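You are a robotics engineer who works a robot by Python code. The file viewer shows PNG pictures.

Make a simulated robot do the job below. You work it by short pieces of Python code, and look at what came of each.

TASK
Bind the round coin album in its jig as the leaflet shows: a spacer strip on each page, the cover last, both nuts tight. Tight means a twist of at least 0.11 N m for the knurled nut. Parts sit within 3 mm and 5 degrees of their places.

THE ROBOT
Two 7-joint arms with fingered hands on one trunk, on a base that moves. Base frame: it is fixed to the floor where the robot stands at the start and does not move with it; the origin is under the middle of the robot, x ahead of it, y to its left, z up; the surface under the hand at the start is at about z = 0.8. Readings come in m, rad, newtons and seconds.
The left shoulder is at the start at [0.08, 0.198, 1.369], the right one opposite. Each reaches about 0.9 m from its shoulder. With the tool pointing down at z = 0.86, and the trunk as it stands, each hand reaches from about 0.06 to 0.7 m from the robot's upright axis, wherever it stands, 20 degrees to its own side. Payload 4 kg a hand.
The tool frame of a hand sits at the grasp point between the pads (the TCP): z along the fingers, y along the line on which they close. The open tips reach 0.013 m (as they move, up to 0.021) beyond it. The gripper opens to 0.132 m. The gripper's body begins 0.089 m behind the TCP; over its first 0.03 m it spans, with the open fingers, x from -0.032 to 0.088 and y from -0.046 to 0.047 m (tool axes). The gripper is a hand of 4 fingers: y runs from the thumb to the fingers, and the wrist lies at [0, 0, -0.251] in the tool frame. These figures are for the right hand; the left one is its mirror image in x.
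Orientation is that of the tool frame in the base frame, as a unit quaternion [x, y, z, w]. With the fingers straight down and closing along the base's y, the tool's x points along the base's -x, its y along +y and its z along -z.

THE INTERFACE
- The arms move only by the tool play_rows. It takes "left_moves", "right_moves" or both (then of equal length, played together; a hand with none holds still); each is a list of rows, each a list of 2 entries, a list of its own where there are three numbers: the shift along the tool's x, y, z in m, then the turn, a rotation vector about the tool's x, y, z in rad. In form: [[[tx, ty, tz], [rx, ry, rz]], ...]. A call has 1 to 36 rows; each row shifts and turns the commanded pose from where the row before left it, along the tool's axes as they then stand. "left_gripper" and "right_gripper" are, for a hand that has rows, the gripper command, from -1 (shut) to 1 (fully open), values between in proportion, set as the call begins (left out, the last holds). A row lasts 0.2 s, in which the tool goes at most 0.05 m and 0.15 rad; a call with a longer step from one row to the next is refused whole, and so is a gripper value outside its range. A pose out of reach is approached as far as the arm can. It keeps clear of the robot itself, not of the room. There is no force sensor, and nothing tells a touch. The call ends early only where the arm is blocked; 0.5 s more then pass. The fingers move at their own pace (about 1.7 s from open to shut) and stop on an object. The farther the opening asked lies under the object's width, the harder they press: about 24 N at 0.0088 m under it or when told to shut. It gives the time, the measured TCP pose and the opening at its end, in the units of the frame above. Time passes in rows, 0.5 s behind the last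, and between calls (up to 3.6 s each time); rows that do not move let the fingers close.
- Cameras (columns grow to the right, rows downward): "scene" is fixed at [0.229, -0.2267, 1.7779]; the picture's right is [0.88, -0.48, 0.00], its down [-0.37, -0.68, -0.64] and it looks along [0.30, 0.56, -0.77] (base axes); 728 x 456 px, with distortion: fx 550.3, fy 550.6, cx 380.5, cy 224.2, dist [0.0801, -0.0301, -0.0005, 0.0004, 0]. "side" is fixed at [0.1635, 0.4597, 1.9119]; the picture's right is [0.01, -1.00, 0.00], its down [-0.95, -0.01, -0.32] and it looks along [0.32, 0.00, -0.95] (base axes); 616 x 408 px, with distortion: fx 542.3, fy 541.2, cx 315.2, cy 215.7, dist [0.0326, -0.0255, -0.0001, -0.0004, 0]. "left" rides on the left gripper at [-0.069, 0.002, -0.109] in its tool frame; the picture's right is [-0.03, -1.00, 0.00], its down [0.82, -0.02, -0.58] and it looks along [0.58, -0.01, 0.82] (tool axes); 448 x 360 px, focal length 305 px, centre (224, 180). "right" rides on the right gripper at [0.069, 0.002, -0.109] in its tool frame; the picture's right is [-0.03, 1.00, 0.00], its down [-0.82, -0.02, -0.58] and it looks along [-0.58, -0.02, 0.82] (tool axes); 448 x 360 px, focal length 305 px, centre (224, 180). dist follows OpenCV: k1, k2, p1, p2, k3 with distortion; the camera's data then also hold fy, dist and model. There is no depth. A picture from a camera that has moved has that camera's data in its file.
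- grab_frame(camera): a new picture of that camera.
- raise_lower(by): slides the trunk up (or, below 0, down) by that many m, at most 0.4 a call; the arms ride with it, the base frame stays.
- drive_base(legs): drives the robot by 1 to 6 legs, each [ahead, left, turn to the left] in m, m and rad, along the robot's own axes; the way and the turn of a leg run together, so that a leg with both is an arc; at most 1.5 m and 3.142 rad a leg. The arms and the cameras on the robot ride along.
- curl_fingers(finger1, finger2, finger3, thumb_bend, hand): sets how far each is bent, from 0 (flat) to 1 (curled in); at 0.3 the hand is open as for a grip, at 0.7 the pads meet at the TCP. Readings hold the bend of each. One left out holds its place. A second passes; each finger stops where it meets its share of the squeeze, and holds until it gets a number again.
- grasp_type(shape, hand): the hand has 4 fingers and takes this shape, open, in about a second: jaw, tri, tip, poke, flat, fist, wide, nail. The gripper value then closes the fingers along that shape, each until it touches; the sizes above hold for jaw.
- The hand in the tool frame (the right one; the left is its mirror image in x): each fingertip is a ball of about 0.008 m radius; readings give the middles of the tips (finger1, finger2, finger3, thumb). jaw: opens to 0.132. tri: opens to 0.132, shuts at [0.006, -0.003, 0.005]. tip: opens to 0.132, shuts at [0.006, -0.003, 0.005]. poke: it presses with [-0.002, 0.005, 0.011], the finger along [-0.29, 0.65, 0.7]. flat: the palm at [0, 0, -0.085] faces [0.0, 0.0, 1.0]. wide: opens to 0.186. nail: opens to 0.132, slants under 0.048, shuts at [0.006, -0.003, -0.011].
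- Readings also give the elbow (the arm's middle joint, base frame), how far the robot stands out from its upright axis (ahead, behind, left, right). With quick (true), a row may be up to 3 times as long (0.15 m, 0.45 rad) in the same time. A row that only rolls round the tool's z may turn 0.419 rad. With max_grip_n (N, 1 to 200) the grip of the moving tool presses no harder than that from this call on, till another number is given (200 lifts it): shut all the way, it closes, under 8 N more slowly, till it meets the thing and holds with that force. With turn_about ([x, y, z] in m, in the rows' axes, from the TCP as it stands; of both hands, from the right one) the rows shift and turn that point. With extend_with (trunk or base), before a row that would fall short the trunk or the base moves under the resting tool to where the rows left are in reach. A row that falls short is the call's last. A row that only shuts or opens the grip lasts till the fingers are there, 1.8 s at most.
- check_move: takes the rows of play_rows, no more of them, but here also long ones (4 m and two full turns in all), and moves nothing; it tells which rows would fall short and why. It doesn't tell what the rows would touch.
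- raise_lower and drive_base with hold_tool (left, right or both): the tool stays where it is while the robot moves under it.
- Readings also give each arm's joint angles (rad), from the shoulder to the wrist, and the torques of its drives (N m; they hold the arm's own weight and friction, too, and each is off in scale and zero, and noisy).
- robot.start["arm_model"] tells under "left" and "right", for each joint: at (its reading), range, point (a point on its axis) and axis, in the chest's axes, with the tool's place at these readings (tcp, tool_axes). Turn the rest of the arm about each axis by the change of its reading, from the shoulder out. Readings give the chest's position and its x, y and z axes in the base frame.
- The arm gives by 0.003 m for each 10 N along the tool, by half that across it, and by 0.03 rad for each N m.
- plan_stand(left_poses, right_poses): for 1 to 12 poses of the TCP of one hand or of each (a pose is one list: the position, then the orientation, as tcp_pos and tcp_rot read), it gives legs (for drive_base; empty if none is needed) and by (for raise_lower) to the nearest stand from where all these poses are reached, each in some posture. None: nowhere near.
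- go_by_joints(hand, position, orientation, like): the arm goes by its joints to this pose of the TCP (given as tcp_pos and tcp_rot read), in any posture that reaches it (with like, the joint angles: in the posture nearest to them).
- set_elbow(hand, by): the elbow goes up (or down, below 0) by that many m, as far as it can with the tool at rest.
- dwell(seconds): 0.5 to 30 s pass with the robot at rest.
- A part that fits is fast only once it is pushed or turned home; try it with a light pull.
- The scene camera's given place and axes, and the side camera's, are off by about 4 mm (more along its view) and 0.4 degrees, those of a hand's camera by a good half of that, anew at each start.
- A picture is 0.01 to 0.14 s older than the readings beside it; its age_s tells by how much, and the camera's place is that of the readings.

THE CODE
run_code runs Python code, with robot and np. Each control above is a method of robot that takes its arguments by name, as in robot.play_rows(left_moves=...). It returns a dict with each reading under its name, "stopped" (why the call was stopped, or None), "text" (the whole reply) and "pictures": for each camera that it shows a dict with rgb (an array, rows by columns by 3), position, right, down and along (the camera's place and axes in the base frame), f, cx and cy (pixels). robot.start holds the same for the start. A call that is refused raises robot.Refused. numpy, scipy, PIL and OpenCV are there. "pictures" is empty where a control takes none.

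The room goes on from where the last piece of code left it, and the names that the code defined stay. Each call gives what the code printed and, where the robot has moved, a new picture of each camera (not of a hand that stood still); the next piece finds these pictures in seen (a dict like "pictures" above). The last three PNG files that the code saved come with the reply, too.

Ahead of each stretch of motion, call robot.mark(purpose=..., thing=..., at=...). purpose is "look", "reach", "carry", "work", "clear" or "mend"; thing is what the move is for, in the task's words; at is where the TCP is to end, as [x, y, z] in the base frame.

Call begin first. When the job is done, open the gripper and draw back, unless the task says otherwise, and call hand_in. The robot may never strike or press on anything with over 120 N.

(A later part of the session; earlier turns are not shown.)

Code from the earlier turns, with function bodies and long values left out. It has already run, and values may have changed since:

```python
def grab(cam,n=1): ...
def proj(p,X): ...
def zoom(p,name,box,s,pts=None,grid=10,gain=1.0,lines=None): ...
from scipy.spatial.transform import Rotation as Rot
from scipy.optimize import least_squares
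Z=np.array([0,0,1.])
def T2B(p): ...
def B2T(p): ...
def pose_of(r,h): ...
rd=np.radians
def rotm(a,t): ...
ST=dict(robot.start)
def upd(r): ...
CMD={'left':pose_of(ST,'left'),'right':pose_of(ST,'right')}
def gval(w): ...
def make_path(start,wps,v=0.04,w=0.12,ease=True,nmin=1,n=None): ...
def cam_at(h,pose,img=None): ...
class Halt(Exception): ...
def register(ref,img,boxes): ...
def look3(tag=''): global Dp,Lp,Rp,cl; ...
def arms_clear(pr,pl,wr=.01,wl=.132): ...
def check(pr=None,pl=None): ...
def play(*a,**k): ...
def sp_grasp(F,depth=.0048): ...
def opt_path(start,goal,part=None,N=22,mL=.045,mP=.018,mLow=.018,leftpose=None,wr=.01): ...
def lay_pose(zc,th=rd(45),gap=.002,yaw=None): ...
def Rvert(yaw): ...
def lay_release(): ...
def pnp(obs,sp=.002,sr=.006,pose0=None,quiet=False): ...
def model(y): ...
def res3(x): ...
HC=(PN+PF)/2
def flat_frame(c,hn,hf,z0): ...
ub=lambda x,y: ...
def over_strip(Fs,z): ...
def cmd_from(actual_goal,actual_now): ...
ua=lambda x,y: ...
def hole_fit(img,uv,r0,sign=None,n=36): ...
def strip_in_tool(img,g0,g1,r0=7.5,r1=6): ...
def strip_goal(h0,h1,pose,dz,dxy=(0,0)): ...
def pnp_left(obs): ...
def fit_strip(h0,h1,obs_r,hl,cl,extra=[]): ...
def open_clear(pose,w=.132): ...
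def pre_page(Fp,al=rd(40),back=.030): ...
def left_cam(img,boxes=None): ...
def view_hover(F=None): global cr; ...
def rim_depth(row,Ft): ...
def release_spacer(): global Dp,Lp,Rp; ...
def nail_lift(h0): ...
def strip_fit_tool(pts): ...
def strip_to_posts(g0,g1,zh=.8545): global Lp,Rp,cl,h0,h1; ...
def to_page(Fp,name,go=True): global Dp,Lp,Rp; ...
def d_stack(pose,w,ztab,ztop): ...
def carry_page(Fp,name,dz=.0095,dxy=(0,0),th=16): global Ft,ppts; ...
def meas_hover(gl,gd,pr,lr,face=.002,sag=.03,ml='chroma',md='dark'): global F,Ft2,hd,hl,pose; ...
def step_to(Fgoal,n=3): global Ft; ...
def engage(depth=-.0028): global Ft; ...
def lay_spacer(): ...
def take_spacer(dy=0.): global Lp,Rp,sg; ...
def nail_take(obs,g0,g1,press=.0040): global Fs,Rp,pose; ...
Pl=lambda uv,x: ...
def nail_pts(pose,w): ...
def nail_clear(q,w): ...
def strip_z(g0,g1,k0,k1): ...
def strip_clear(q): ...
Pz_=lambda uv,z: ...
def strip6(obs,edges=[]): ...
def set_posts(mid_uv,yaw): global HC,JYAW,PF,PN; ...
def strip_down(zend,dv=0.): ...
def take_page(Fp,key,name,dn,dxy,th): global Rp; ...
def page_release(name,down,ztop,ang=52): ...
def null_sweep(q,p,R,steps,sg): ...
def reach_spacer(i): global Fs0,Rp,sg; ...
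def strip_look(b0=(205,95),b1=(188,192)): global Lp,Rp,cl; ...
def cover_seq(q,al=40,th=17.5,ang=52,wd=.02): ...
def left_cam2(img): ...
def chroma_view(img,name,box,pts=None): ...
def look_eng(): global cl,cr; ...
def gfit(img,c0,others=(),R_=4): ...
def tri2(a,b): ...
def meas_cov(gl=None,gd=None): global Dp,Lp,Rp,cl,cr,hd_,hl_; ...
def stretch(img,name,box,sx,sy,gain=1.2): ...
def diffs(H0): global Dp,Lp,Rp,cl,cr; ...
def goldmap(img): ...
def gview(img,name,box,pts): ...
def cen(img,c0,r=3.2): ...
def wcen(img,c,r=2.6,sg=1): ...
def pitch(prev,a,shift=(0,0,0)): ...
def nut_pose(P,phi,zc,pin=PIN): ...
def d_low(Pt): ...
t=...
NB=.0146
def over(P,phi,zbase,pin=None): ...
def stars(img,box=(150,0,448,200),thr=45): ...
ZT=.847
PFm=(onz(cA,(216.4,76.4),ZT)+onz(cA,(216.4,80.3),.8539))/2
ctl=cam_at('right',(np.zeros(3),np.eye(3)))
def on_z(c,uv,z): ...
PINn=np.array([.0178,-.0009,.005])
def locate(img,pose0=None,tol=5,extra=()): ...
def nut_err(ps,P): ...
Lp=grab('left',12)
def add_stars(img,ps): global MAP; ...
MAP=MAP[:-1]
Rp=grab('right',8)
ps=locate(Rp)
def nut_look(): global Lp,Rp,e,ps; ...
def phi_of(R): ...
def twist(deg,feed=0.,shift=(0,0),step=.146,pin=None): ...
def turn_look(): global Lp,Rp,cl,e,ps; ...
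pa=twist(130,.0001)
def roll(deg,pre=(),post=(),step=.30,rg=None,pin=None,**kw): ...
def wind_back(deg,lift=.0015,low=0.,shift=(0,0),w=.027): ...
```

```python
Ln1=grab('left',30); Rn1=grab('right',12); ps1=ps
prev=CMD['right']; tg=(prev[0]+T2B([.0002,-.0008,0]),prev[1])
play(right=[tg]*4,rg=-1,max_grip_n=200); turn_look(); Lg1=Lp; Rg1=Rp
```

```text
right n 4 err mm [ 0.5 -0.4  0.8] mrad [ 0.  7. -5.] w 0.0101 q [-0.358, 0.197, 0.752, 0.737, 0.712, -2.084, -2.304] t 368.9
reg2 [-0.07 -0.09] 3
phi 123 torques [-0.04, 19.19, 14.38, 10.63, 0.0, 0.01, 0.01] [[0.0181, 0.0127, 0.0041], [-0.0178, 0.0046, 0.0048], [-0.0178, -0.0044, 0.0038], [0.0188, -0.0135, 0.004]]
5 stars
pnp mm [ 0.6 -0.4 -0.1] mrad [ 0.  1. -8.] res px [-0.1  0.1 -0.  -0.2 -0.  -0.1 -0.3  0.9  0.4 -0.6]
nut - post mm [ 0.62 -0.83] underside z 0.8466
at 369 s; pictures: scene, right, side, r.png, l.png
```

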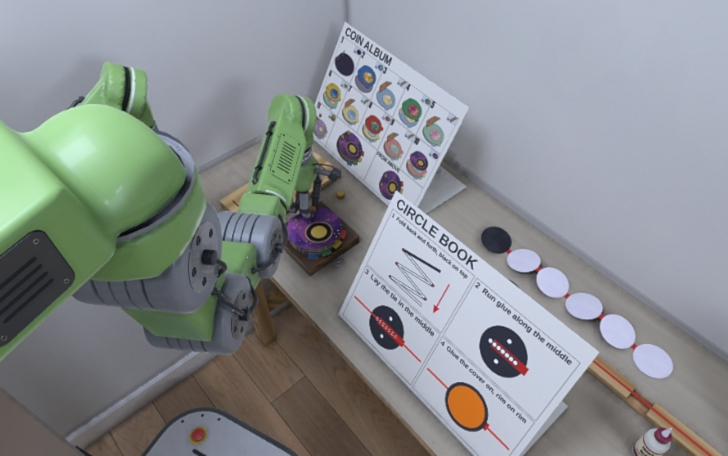

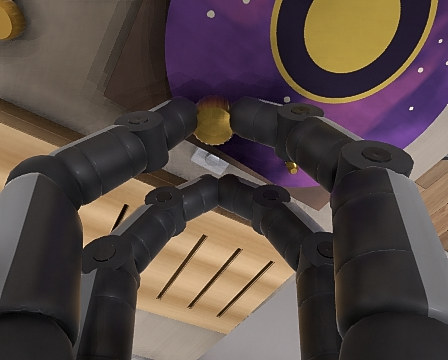

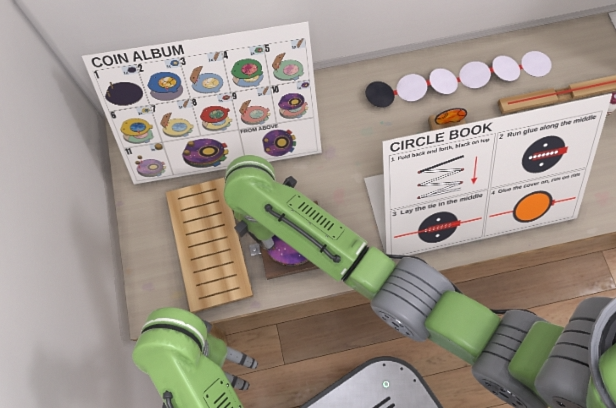

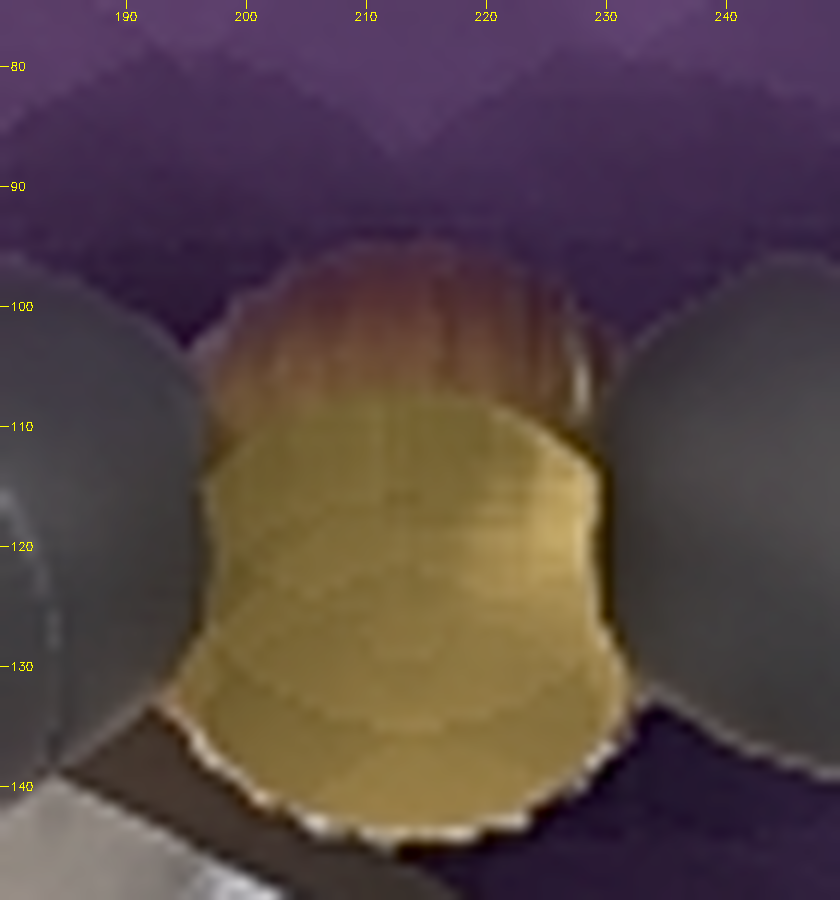

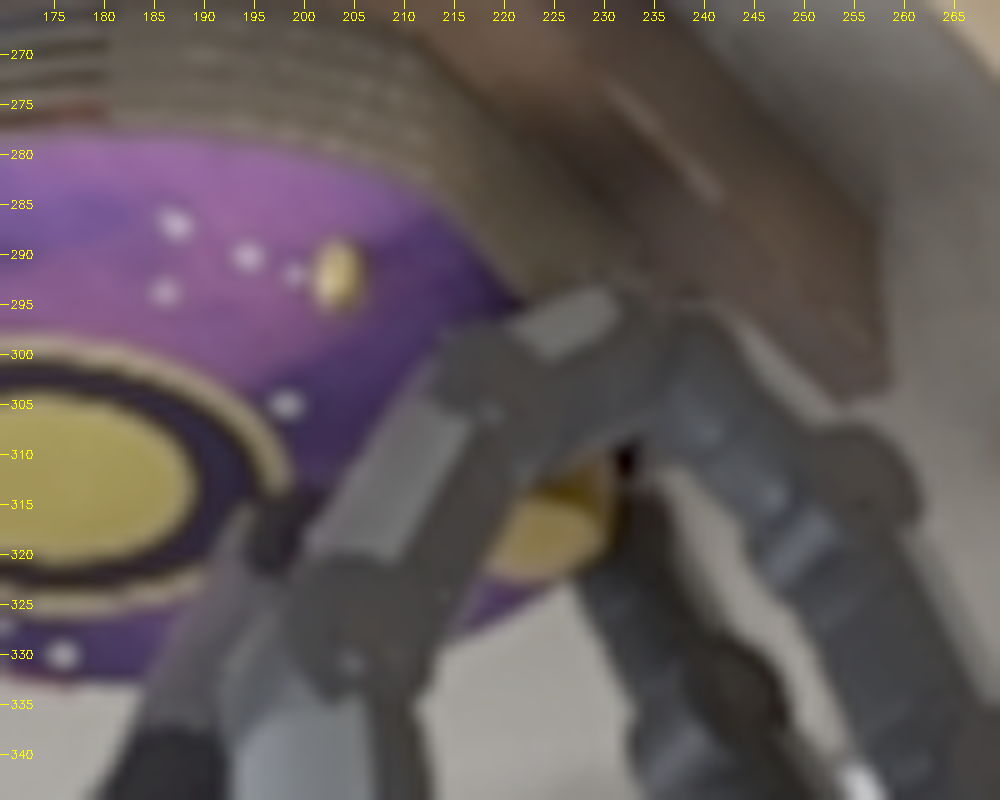

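```python
pin2=np.array([.0166,-.0009,.005])
p,R=CMD['right']; pa=twist(130,0,shift=(0,.0004),pin=pin2); pa=[(a-[0,0,.0005*min(1,(i+1)/3)],b) for i,(a,b) in enumerate(pa)]
if check(pa): play(right=pa); turn_look()
```

```text
every row is in reach
right n 16 err mm [0.8 1.7 1.7] mrad [ -2.   2. -10.] w 0.0099 q [-0.305, 0.216, 0.951, 0.398, 0.614, -1.904, -0.18] t 372.6
reg2 [ 0.17 -0.11] 4
phi -7 torques [0.43, 21.56, 15.31, 11.35, -0.44, 0.19, 0.08] [[0.0181, 0.0127, 0.0041], [-0.0178, 0.0046, 0.0048], [-0.0178, -0.0044, 0.0038], [0.0185, -0.0141, 0.0038]]
3 stars
pnp mm [-0.4 -0.6  0.7] mrad [  3.   0. -15.] res px [ 0.6  0.8  0.1  0.9 -0.8 -1.8]
nut - post mm [-2.15  0.9 ] underside z 0.8469
at 373 s; pictures: scene, right, side, r.png, l.png
```

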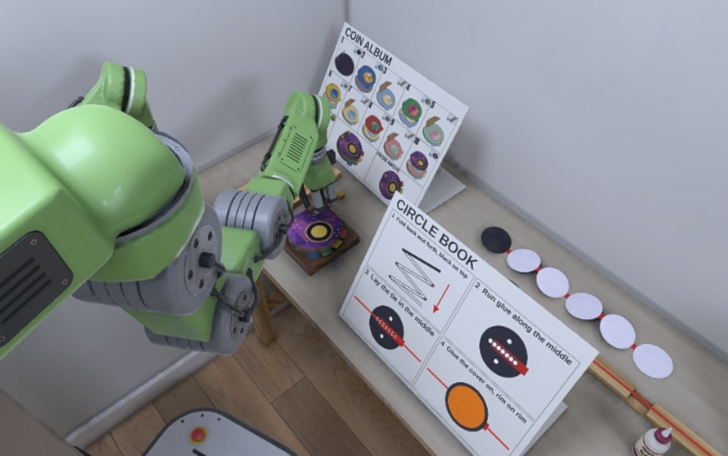

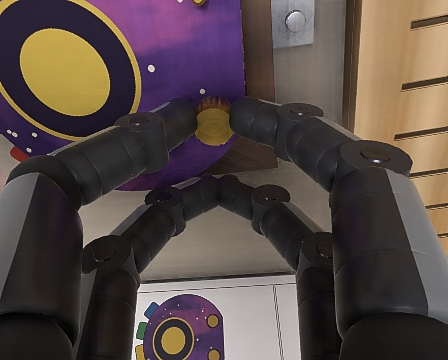

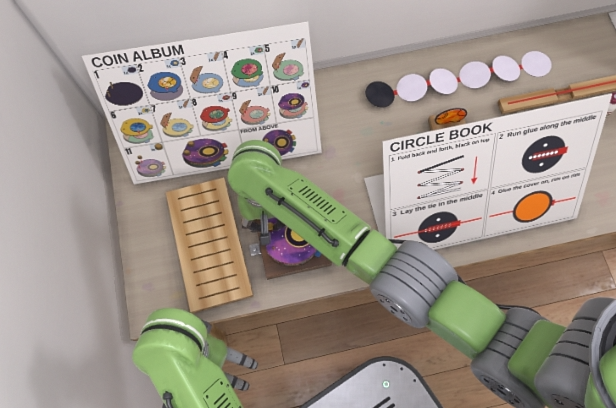

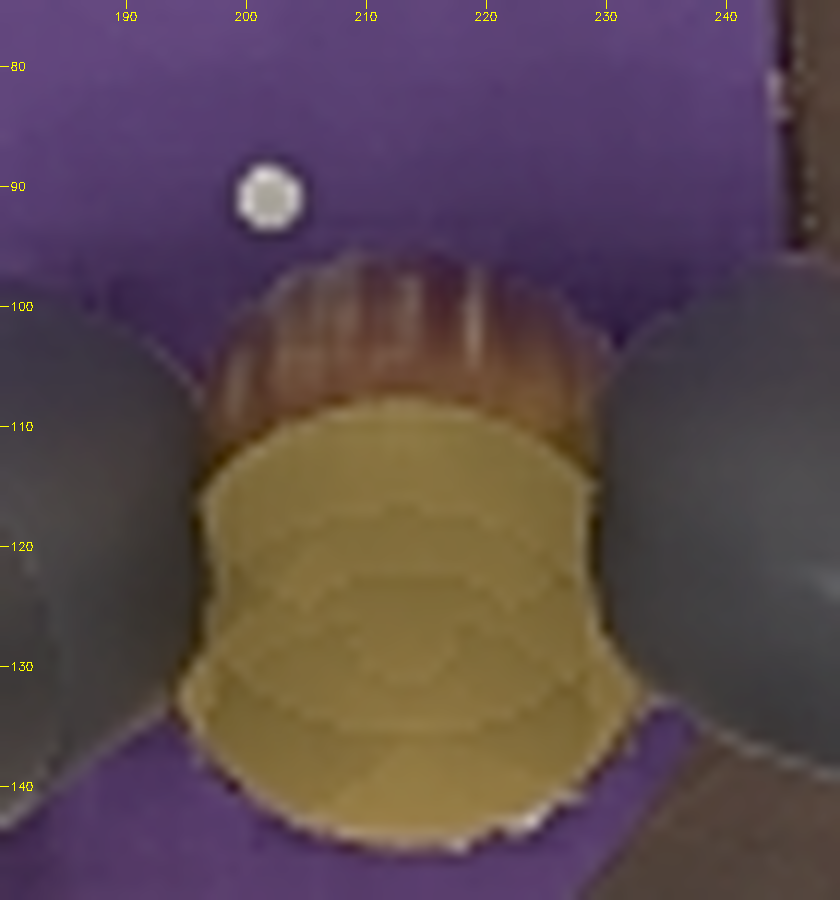

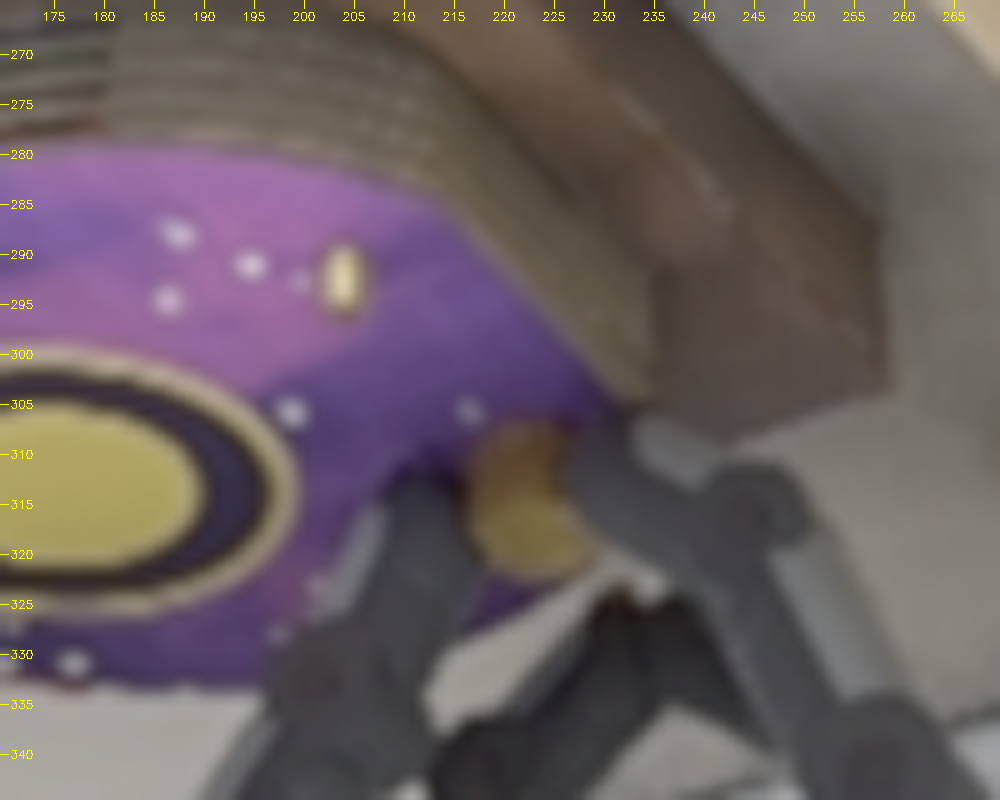

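```python
print(np.round(register(Ln1,Lp,[(182,282,202,299),(150,228,215,255),(160,258,210,278),(150,296,190,326)]),2))
pin2=np.array([.0161,-.0011,.005])
pa=twist(126,.0006,pin=pin2); pa=[(a-[0,0,.0011*min(1,(i+1)/3)],b) for i,(a,b) in enumerate(pa)]
if check(pa): play(right=pa); turn_look(); print(np.round(register(Ln1,Lp,[(182,282,202,299),(150,228,215,255),(160,258,210,278),(150,296,185,326)]),2))
```

```text
[[0.05 0.6  0.4 ]
 [0.21 0.07 0.1 ]
 [1.99 0.72 0.68]
 [1.03 0.81 0.24]]
every row is in reach
right n 16 err mm [3.8 8.5 4.7] mrad [ 7. -8. -6.] w 0.0002 q [-0.325, 0.068, 1.295, 0.113, 0.546, -1.763, 1.969] t 376.2
reg2 [-1.27  0.46] 4
phi -133 torques [3.02, 6.66, 8.44, 2.55, -1.28, -2.28, 0.01] [[0.0179, -0.0023, 0.0011], [-0.0173, 0.0063, 0.0062], [-0.0183, -0.004, 0.0056], [0.0189, -0.0112, 0.006]]
0 stars
no stars operands could not be broadcast together with shapes (1,0) (3,) 
[[-2.29  0.9   0.38]
 [-1.34  0.69  0.1 ]
 [-2.91  1.18  0.72]
 [-0.9   1.11  0.11]]
at 376 s; pictures: scene, right, side, r.png, l.png
```

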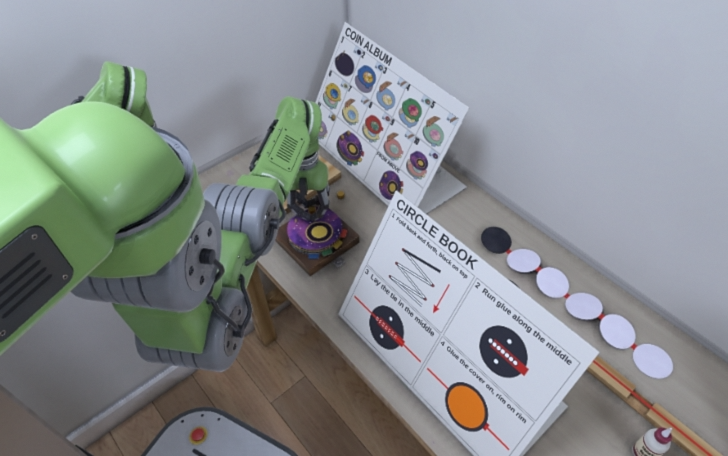

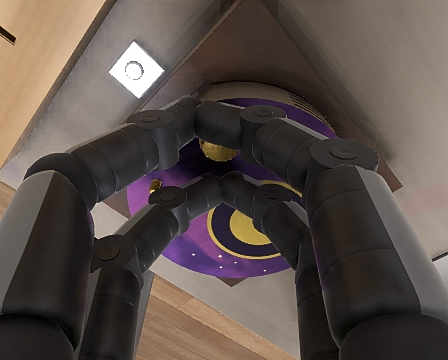

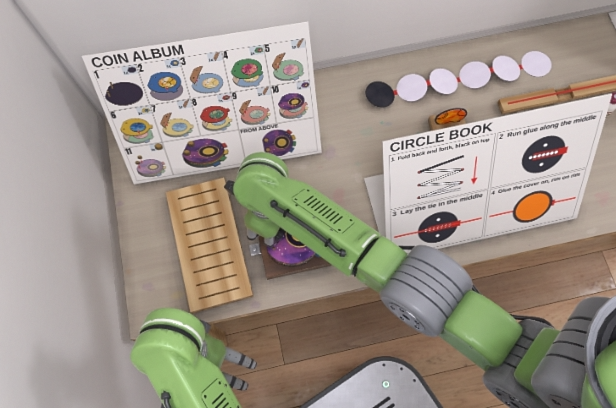

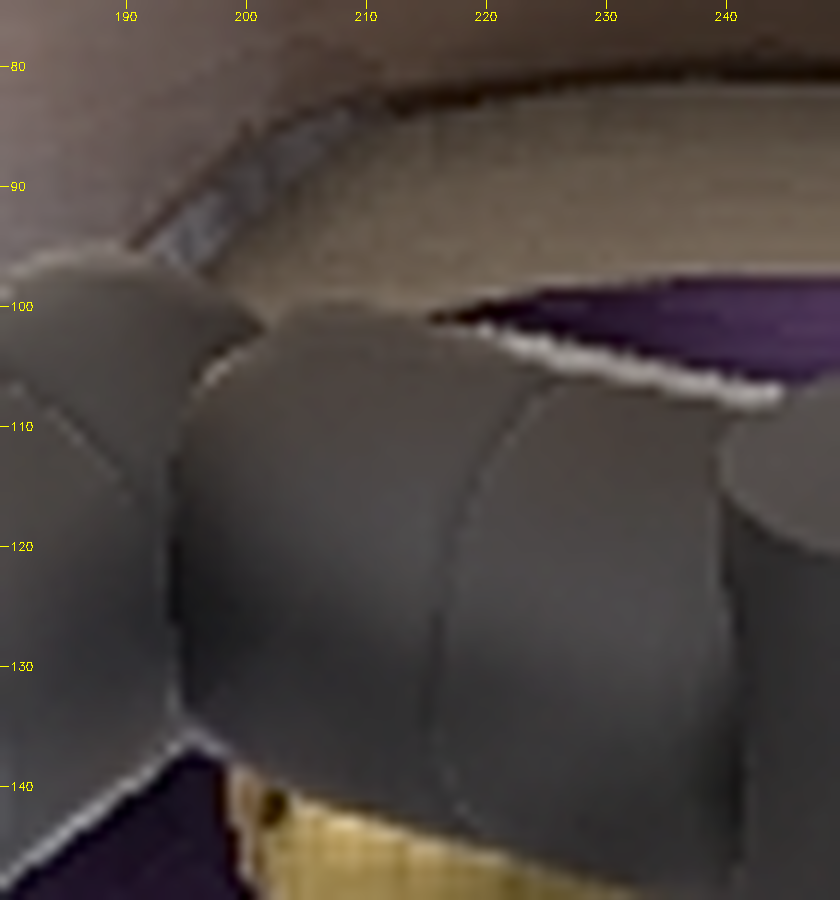

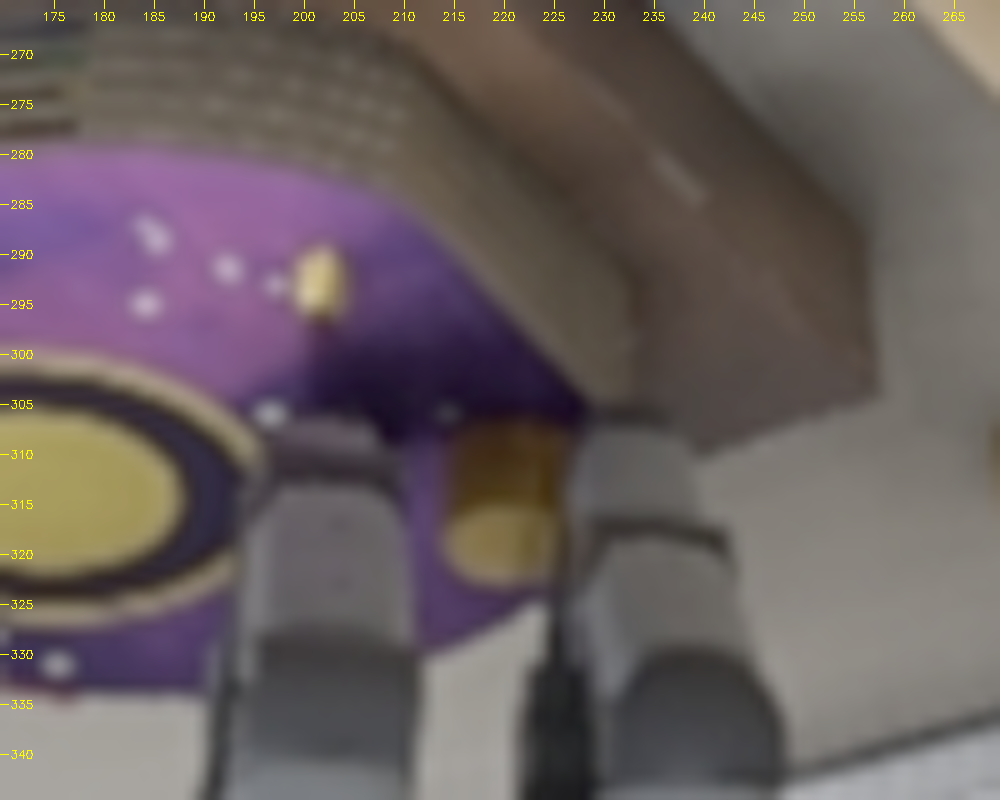

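```python
pm,Rm=pose_of(ST,'right'); p,R=CMD['right']; out=R[:,0]
robot.mark(purpose='mend',thing='knurled nut',at=(pm+[0,0,.018]).tolist())
q1=pm+out*.0015+[0,0,.001]
play(right=[(q1,R),(q1+out*.001+[0,0,.004],R),(q1+out*.001+[0,0,.016],R)],rg=gval(.004),max_grip_n=10); print(ST['right_joint torques'],ST['right_fingertips'])
look3(); cl=left_cam2(Lp)
zoom(Lp,'l.png',(120,245,270,345),7,grid=10,gain=1.6); zoom(Rp,'r.png',(90,30,400,290),3.2,grid=20,gain=1.5)
print(np.round(register(Ln1,Lp,[(182,282,202,299),(150,228,215,255),(160,258,210,278),(150,296,185,326)]),2))
```

```text
right n 3 err mm [1.1 0.6 2. ] mrad [ 1. -4. -1.] w 0.0041 q [-0.332, 0.105, 1.312, 0.087, 0.567, -1.812, 1.993] t 377.3
[-0.06, 18.47, 14.12, 9.33, -0.01, -0.15, 0.06] [[0.0176, 0.0105, 0.0066], [-0.0184, 0.01, 0.0053], [-0.0184, -0.0102, 0.0053], [0.019, -0.0102, 0.0051]]
left reg [[0.35, -0.23, 0.21], [-0.09, 0.11, 0.31], [0.01, -0.16, 0.2], [-2.16, 2.8, 1.17]]
reg2 [ 0.02 -0.1 ] 4
[[-0.44  0.2   0.4 ]
 [ 0.02  0.05  0.07]
 [-0.59  0.52  0.6 ]
 [ 0.61  0.52  0.15]]
at 377 s; pictures: scene, right, side, l.png, r.png
```

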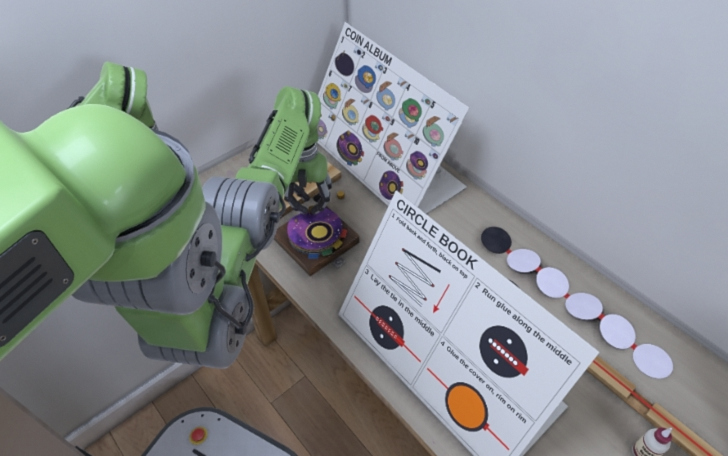

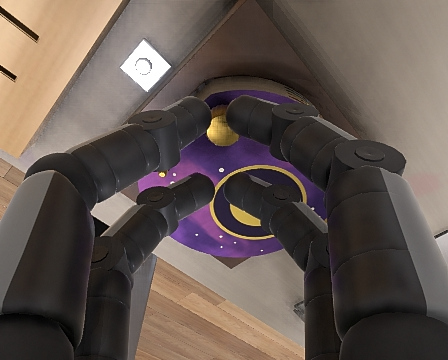

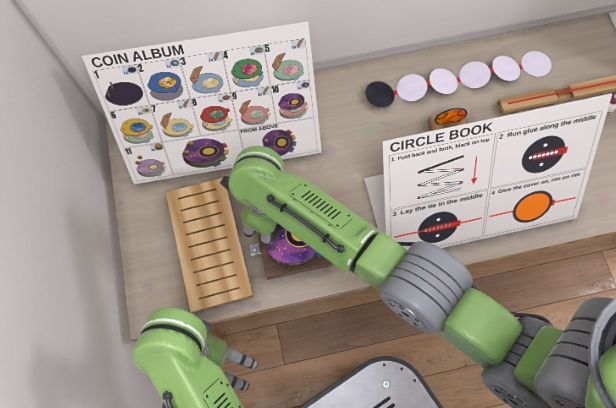

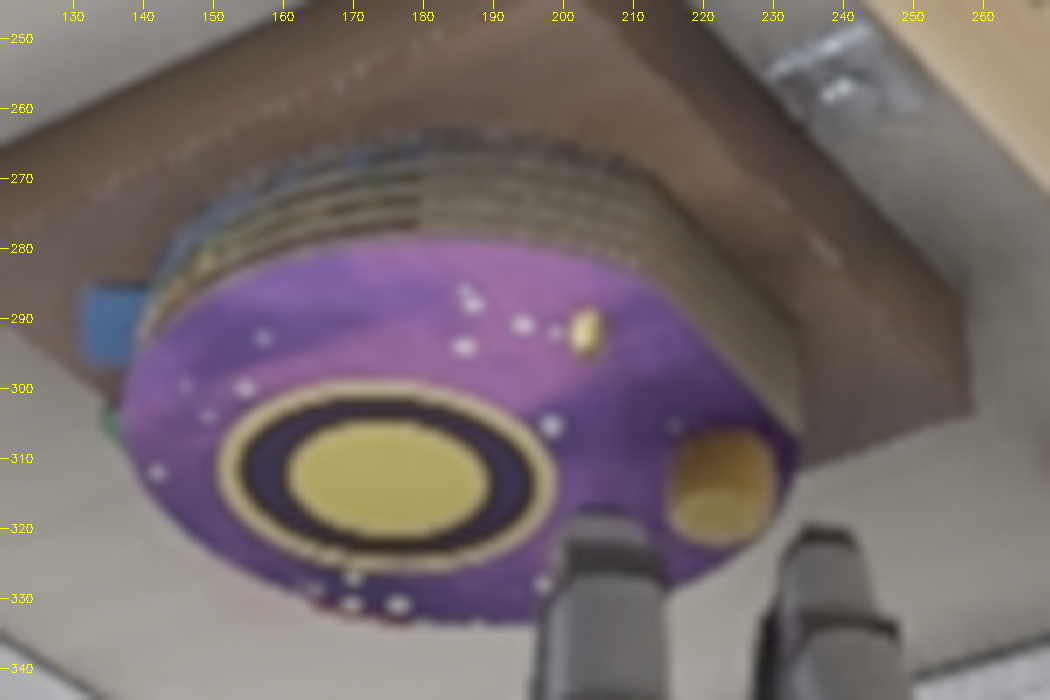

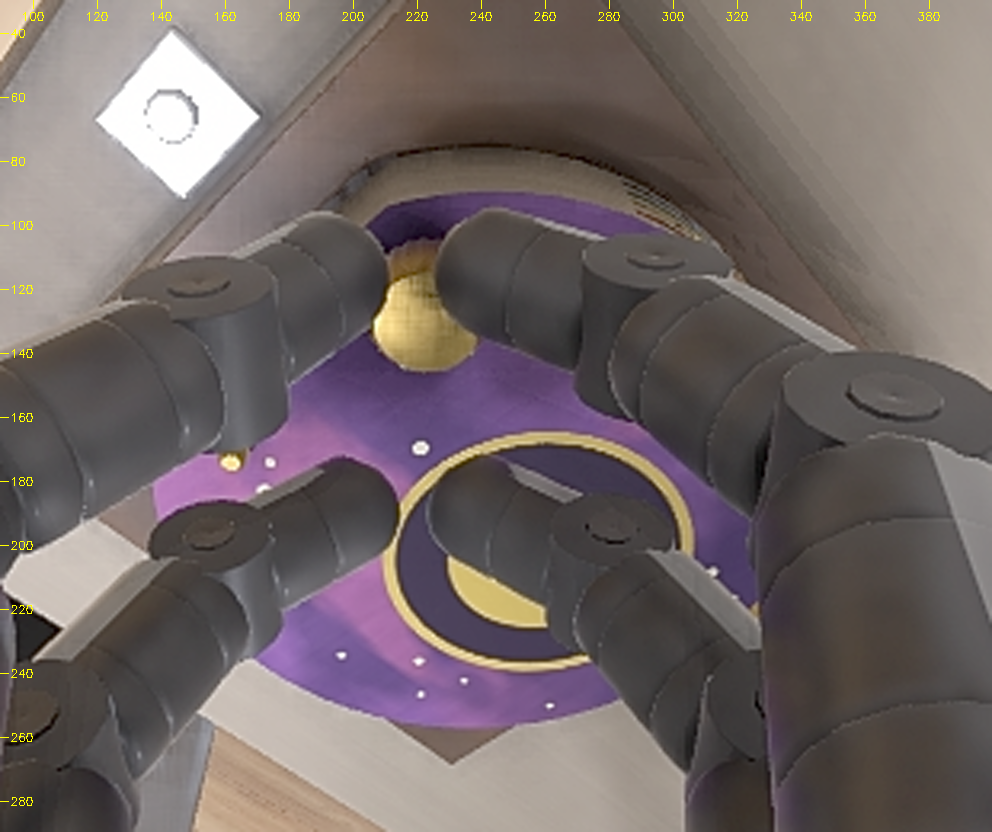

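```python
Lp=grab('left',40); cl=left_cam2(Lp); Rp=grab('right',16); Ln2=Lp; Rn2=Rp
def left_album(img,c):
    "album's shift and turn since the star map, from the left picture"
    pr=proj(c,MAP); obs=[]
    for X,q in zip(MAP,pr):
        try: s=wcen(img,q); 
        except Exception: continue
        A=img['avg'][...,1]; i,j=int(round(s[1])),int(round(s[0]))
        if np.isfinite(s).all() and np.linalg.norm(s-q)<2.5 and A[i,j]-np.median(A[i-4:i+5,j-4:j+5])>35 and A[i,j]>95: obs.append((X,s))
    X=np.array([o[0] for o in obs]); uv=np.array([o[1] for o in obs])
    mv=lambda x,P:(np.atleast_2d(P)-HC)@rotm(Z,x[2]).T+HC+T2B([x[0],x[1],0])
    s=least_squares(lambda x:(proj(c,mv(x,X))-uv).ravel(),np.zeros(3),x_scale=.001,loss='soft_l1',f_scale=.2); print(len(obs),'left stars: shift',np.round(s.x[:2]*1e3,2),'turn deg %.2f'%np.degrees(s.x[2]),'rms %.2f'%np.sqrt((s.fun**2).mean()))
    return lambda P:mv(s.x,P)
mv2=left_album(Ln2,cl); c1=left_cam2(Ln1); mv1=left_album(Ln1,c1)
seat=lambda P:np.array([P[0],P[1],ZT])
def nutL(c,B): return [proj(c,B+np.c_[r*np.cos(t),r*np.sin(t),z+0*t]) for z,r in((0,.0094),(.012,.0081))]
zoom(Ln2,'a.png',(208,298,238,328),30,grid=5,gain=1.7,lines=nutL(cl,mv2(seat(PFm))[0])); zoom(Ln1,'b.png',(208,298,238,328),30,grid=5,gain=1.7,lines=nutL(c1,mv1(seat(PFm))[0]))
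zoom(Ln2,'c.png',(262,296,292,326),30,grid=5,gain=1.7,lines=nutL(cl,T2B([.7148,.4484,.8])))
```

```text
reg2 [ 0.02 -0.09] 4
6 left stars: shift [0.82 0.15] turn deg 1.13 rms 0.57
reg2 [-0.04  0.05] 2
5 left stars: shift [0.83 0.38] turn deg -0.10 rms 0.53
at 377 s; pictures: a.png, b.png, c.png
```

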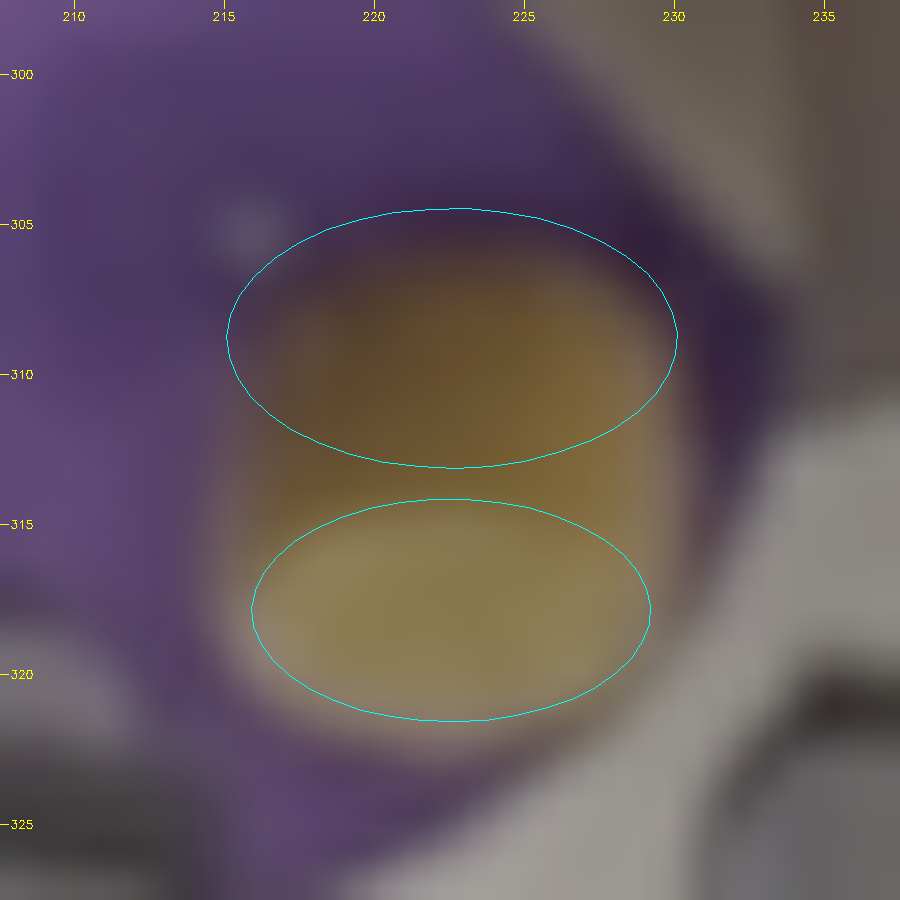

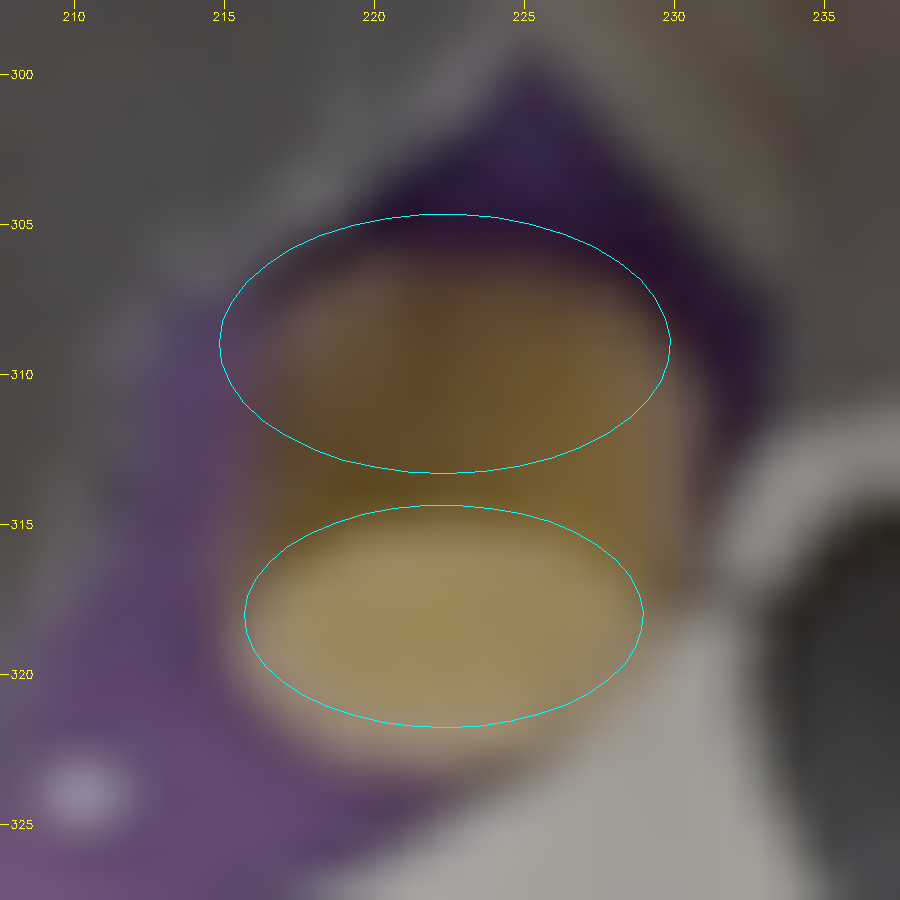

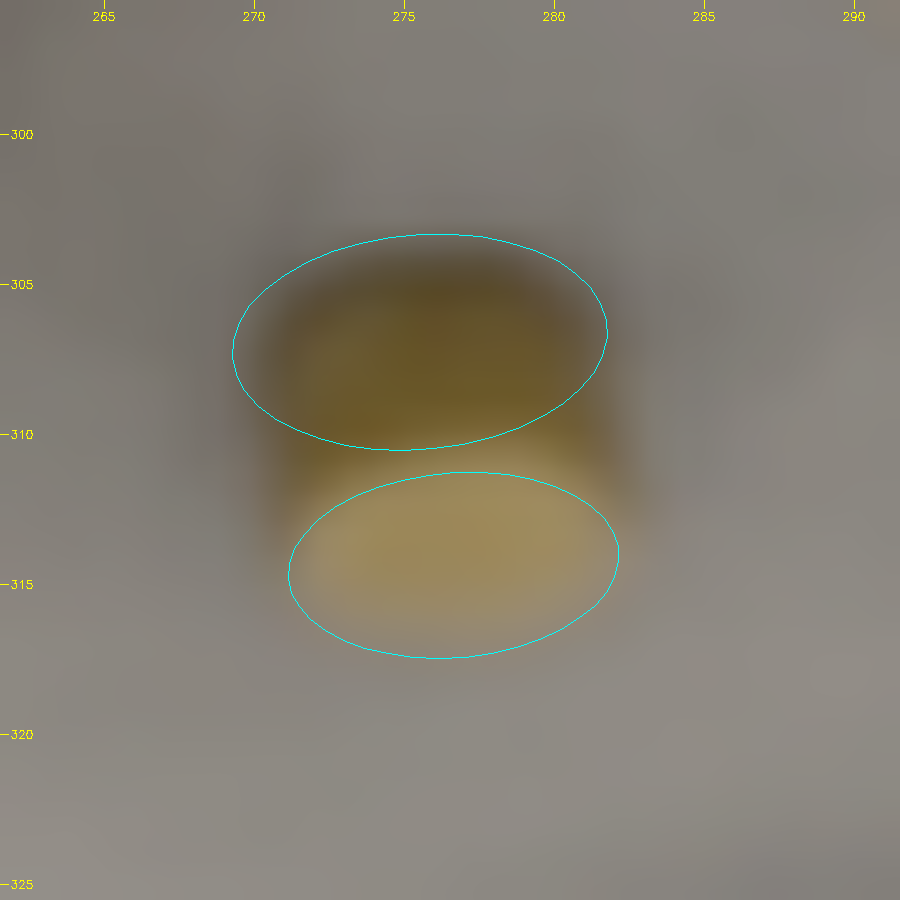

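```python
for i in range(4):
    r=robot.grab_frame(camera='right'); print(r.get('time'),r.get('right_joint torques'),r.get('right_tcp_pos'))
print([k for k in r if k not in('pictures',)][:40])
ps=locate(Rn2,tol=9); add_stars(Rn2,ps); c=cam_at('right',ps); e=nut_err(ps,PFm)
zoom(Rn2,'r.png',(190,90,255,160),13,grid=5,gain=1.5,lines=nutL(c,seat(PFm)))
```

```text
None None None
None None None
None None None
None None None
['stopped', 'text', 'taken']
4 stars
pnp mm [-0.6  0.4  0.7] mrad [-1.  0. -2.] res px [ 0.4  0.2 -0.5  0.2 -0.2 -0.5  0.2  0.2]
map 17
nut - post mm [ 6.17 12.5 ] underside z 0.8668
at 377 s; pictures: r.png
```

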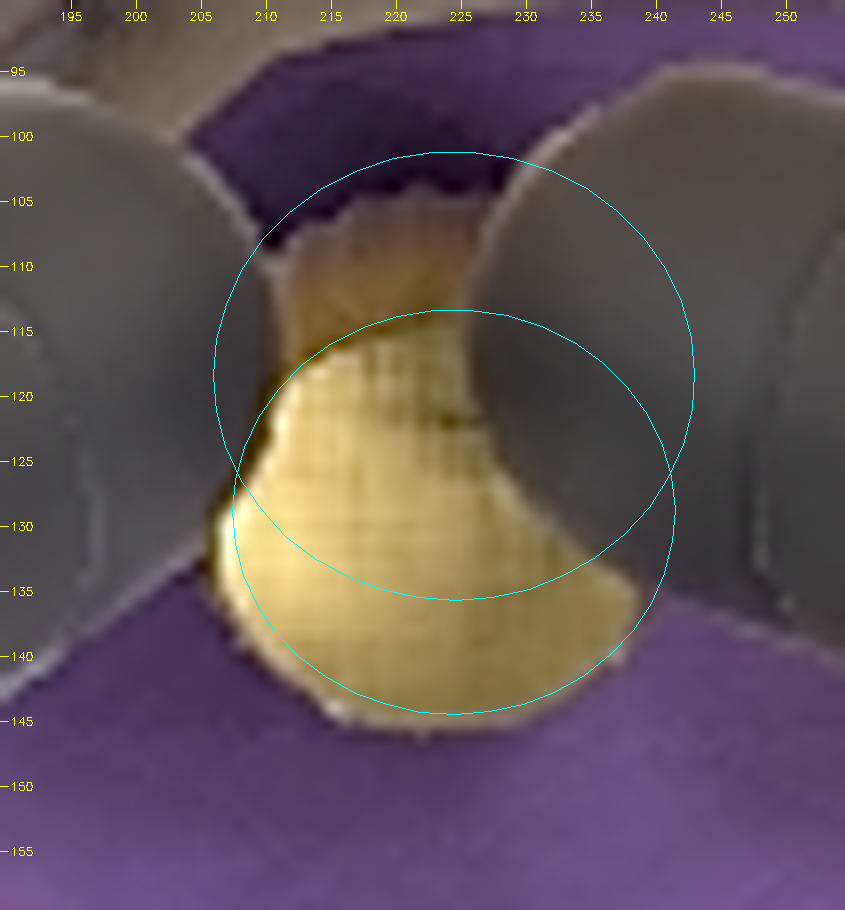

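```python
NUT=on_z(cam_at('right',CMD['right']),(222.9,130.3),.8603); print(np.round(B2T(NUT),4),np.round(B2T(PFm),4))
def spin_to(P,phi,zbase,pin):
    "pure rolls in the air, then down round the nut"
    p,R=CMD['right']; goal=over(P,phi,zbase,pin); dphi=phi-phi_of(R); 
    if dphi<0: dphi+=360
    fast=dphi-34; n=int(np.ceil(rd(fast)/.41)); out=[(p,rotm(Z,rd(fast)*k/n)@R) for k in range(1,n+1)]
    mid=over(P,phi-8,zbase+.014,pin)
    return out+make_path(out[-1],[mid,goal],v=.014,w=.14)
PINc=np.array([.018,0,.005])
pa=spin_to(NUT,123,.8478,PINc); print(len(pa),[np.round(B2T(q[0]+q[1]@PINc-NUT)*1e3).astype(int).tolist() for q in pa[-9:]])
print('low point over nut top',min(q[0][2]-.013-.8605 for q in pa[:10])); print(arms_clear(pa,[CMD['left']],wr=.027))
if check(pa):
    robot.mark(purpose='reach',thing='knurled nut',at=pa[-1][0].tolist())
    play(right=pa,rg=gval(.027),max_grip_n=30); turn_look()
```

```text
[0.6121 0.4198 0.8603] [0.6116 0.4193 0.8504]
16 [[-18, -15, 16], [-12, -18, 16], [-5, -20, 16], [-4, -16, 15], [-2, -9, 15], [-1, -3, 14], [0, 0, 12], [0, 0, 5], [0, 0, -3]]
low point over nut top 0.007299999999999973
right rows 16 ik err 0.0001 leaflet clr 0.125 q end [-0.36  0.21  0.78  0.68  0.69 -2.04 -2.33] qmin [-0.36  0.11  0.78  0.14  0.58 -2.08 -2.33] qmax [-0.33  0.21  1.26  0.68  0.71 -1.83  1.61]
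arm to arm 0.161 left q [-0.04 -0.96  1.64  1.22  2.2   2.44 -0.27]
(np.float64(0.16140073304552188), np.float64(0.12488463895238834))
every row is in reach
right n 16 err mm [1.  1.4 0.7] mrad [-1.  6. -1.] w 0.0272 q [-0.363, 0.187, 0.838, 0.63, 0.682, -2.039, -2.328] t 381.0
reg2 [-0.23  0.08] 2
phi 123 torques [0.73, 18.63, 14.5, 10.01, -0.04, -0.08, 0.11] [[0.0175, 0.0215, 0.0053], [-0.0183, 0.0205, 0.0048], [-0.0182, -0.021, 0.005], [0.0189, -0.0228, 0.005]]
3 stars
pnp mm [0.1 1.3 0.8] mrad [ -1.   1. -11.] res px [-0.3 -0.  -0.1  1.   0.3 -0.8]
nut - post mm [1.07 2.34] underside z 0.8486
at 381 s; pictures: scene, right, side, r.png, l.png
```

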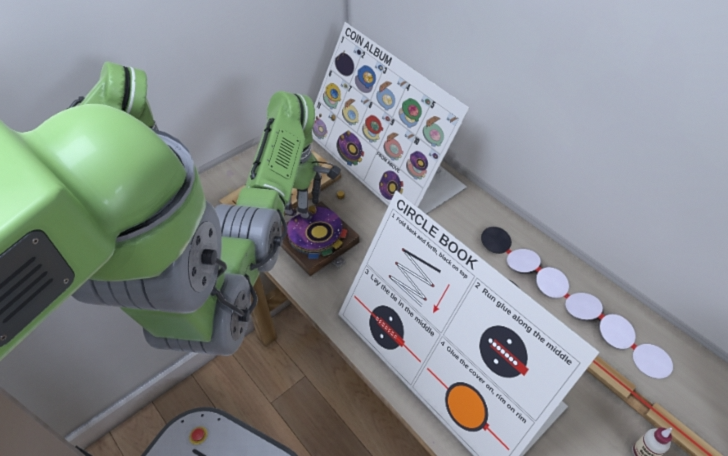

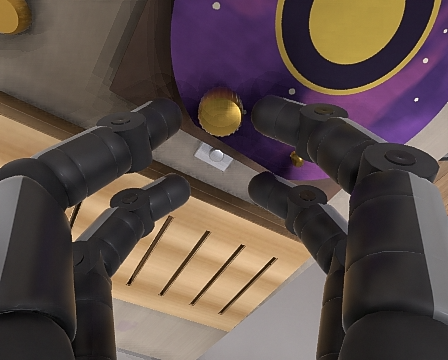

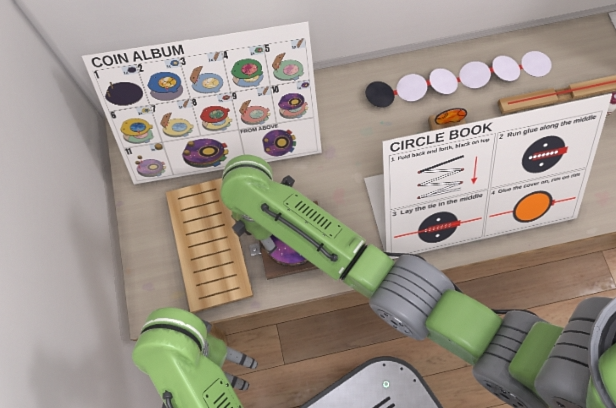

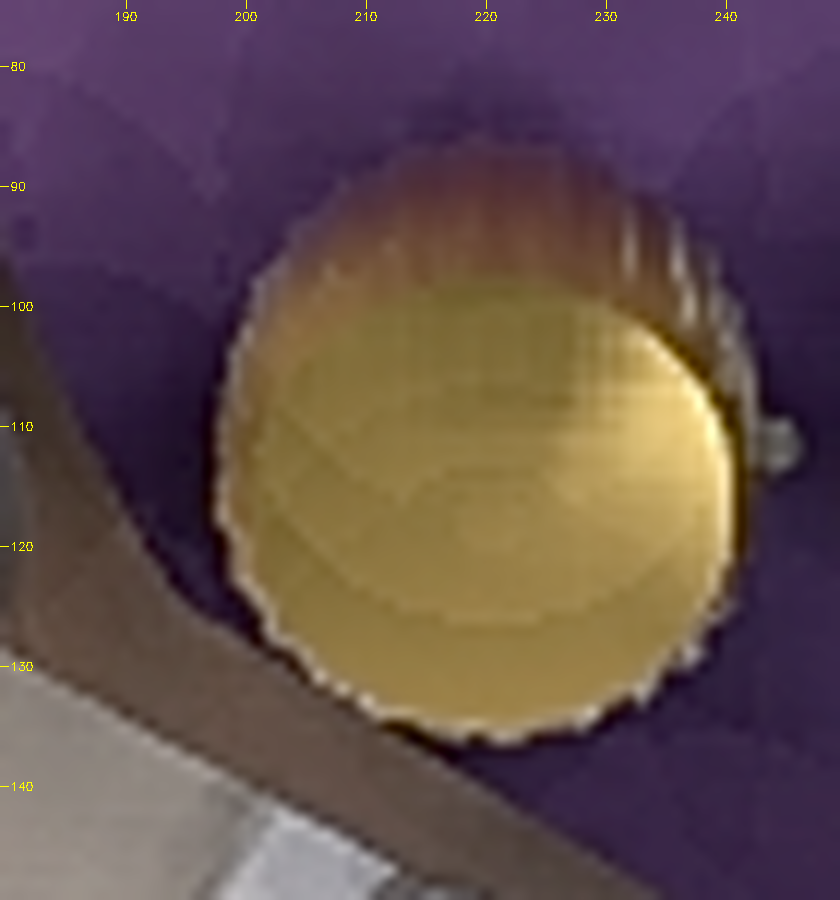

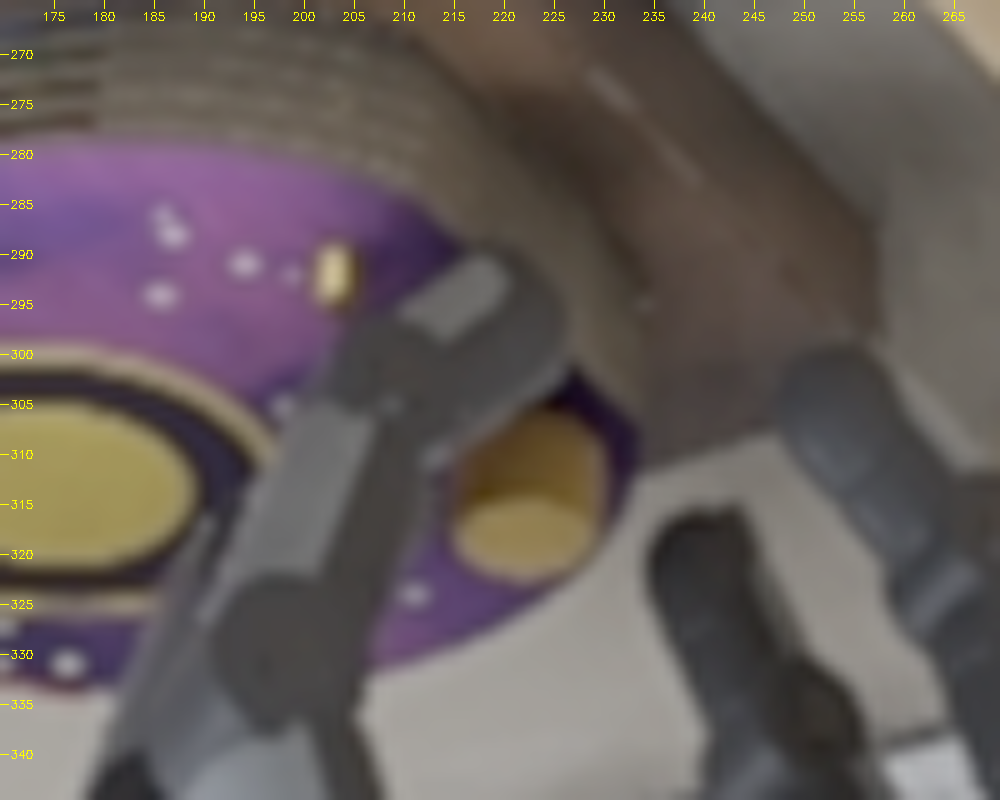

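```python
def nut_top(img,c0):
    "centre of the nut's top face from its near and far edges and its width"
    A=img['avg']; Y=A[...,0]+A[...,1]-2*A[...,2]; return Y
prev=CMD['right']; tg=(prev[0]+T2B([-.0010,-.0014,-.0003]),prev[1])
play(right=[tg]*2); Rp=grab('right',8); print(ST['right_joint torques'])
def ref_lines(): return [proj(ctl,np.array([.018,-.0007,z])+np.c_[r*np.cos(t),r*np.sin(t),0*t]) for z,r in((NB,.009),(NB-.012,.0081))]
zoom(Rp,'r.png',(180,75,250,150),12,grid=10,gain=1.4,lines=ref_lines())
```

```text
right n 2 err mm [-1.2  2.6  2.2] mrad [-1.  6. -3.] w 0.0272 q [-0.361, 0.18, 0.841, 0.635, 0.682, -2.039, -2.327] t 381.5
[-0.07, 18.03, 14.43, 10.69, -0.11, -0.03, 0.06]
at 382 s; pictures: scene, side, r.png
```

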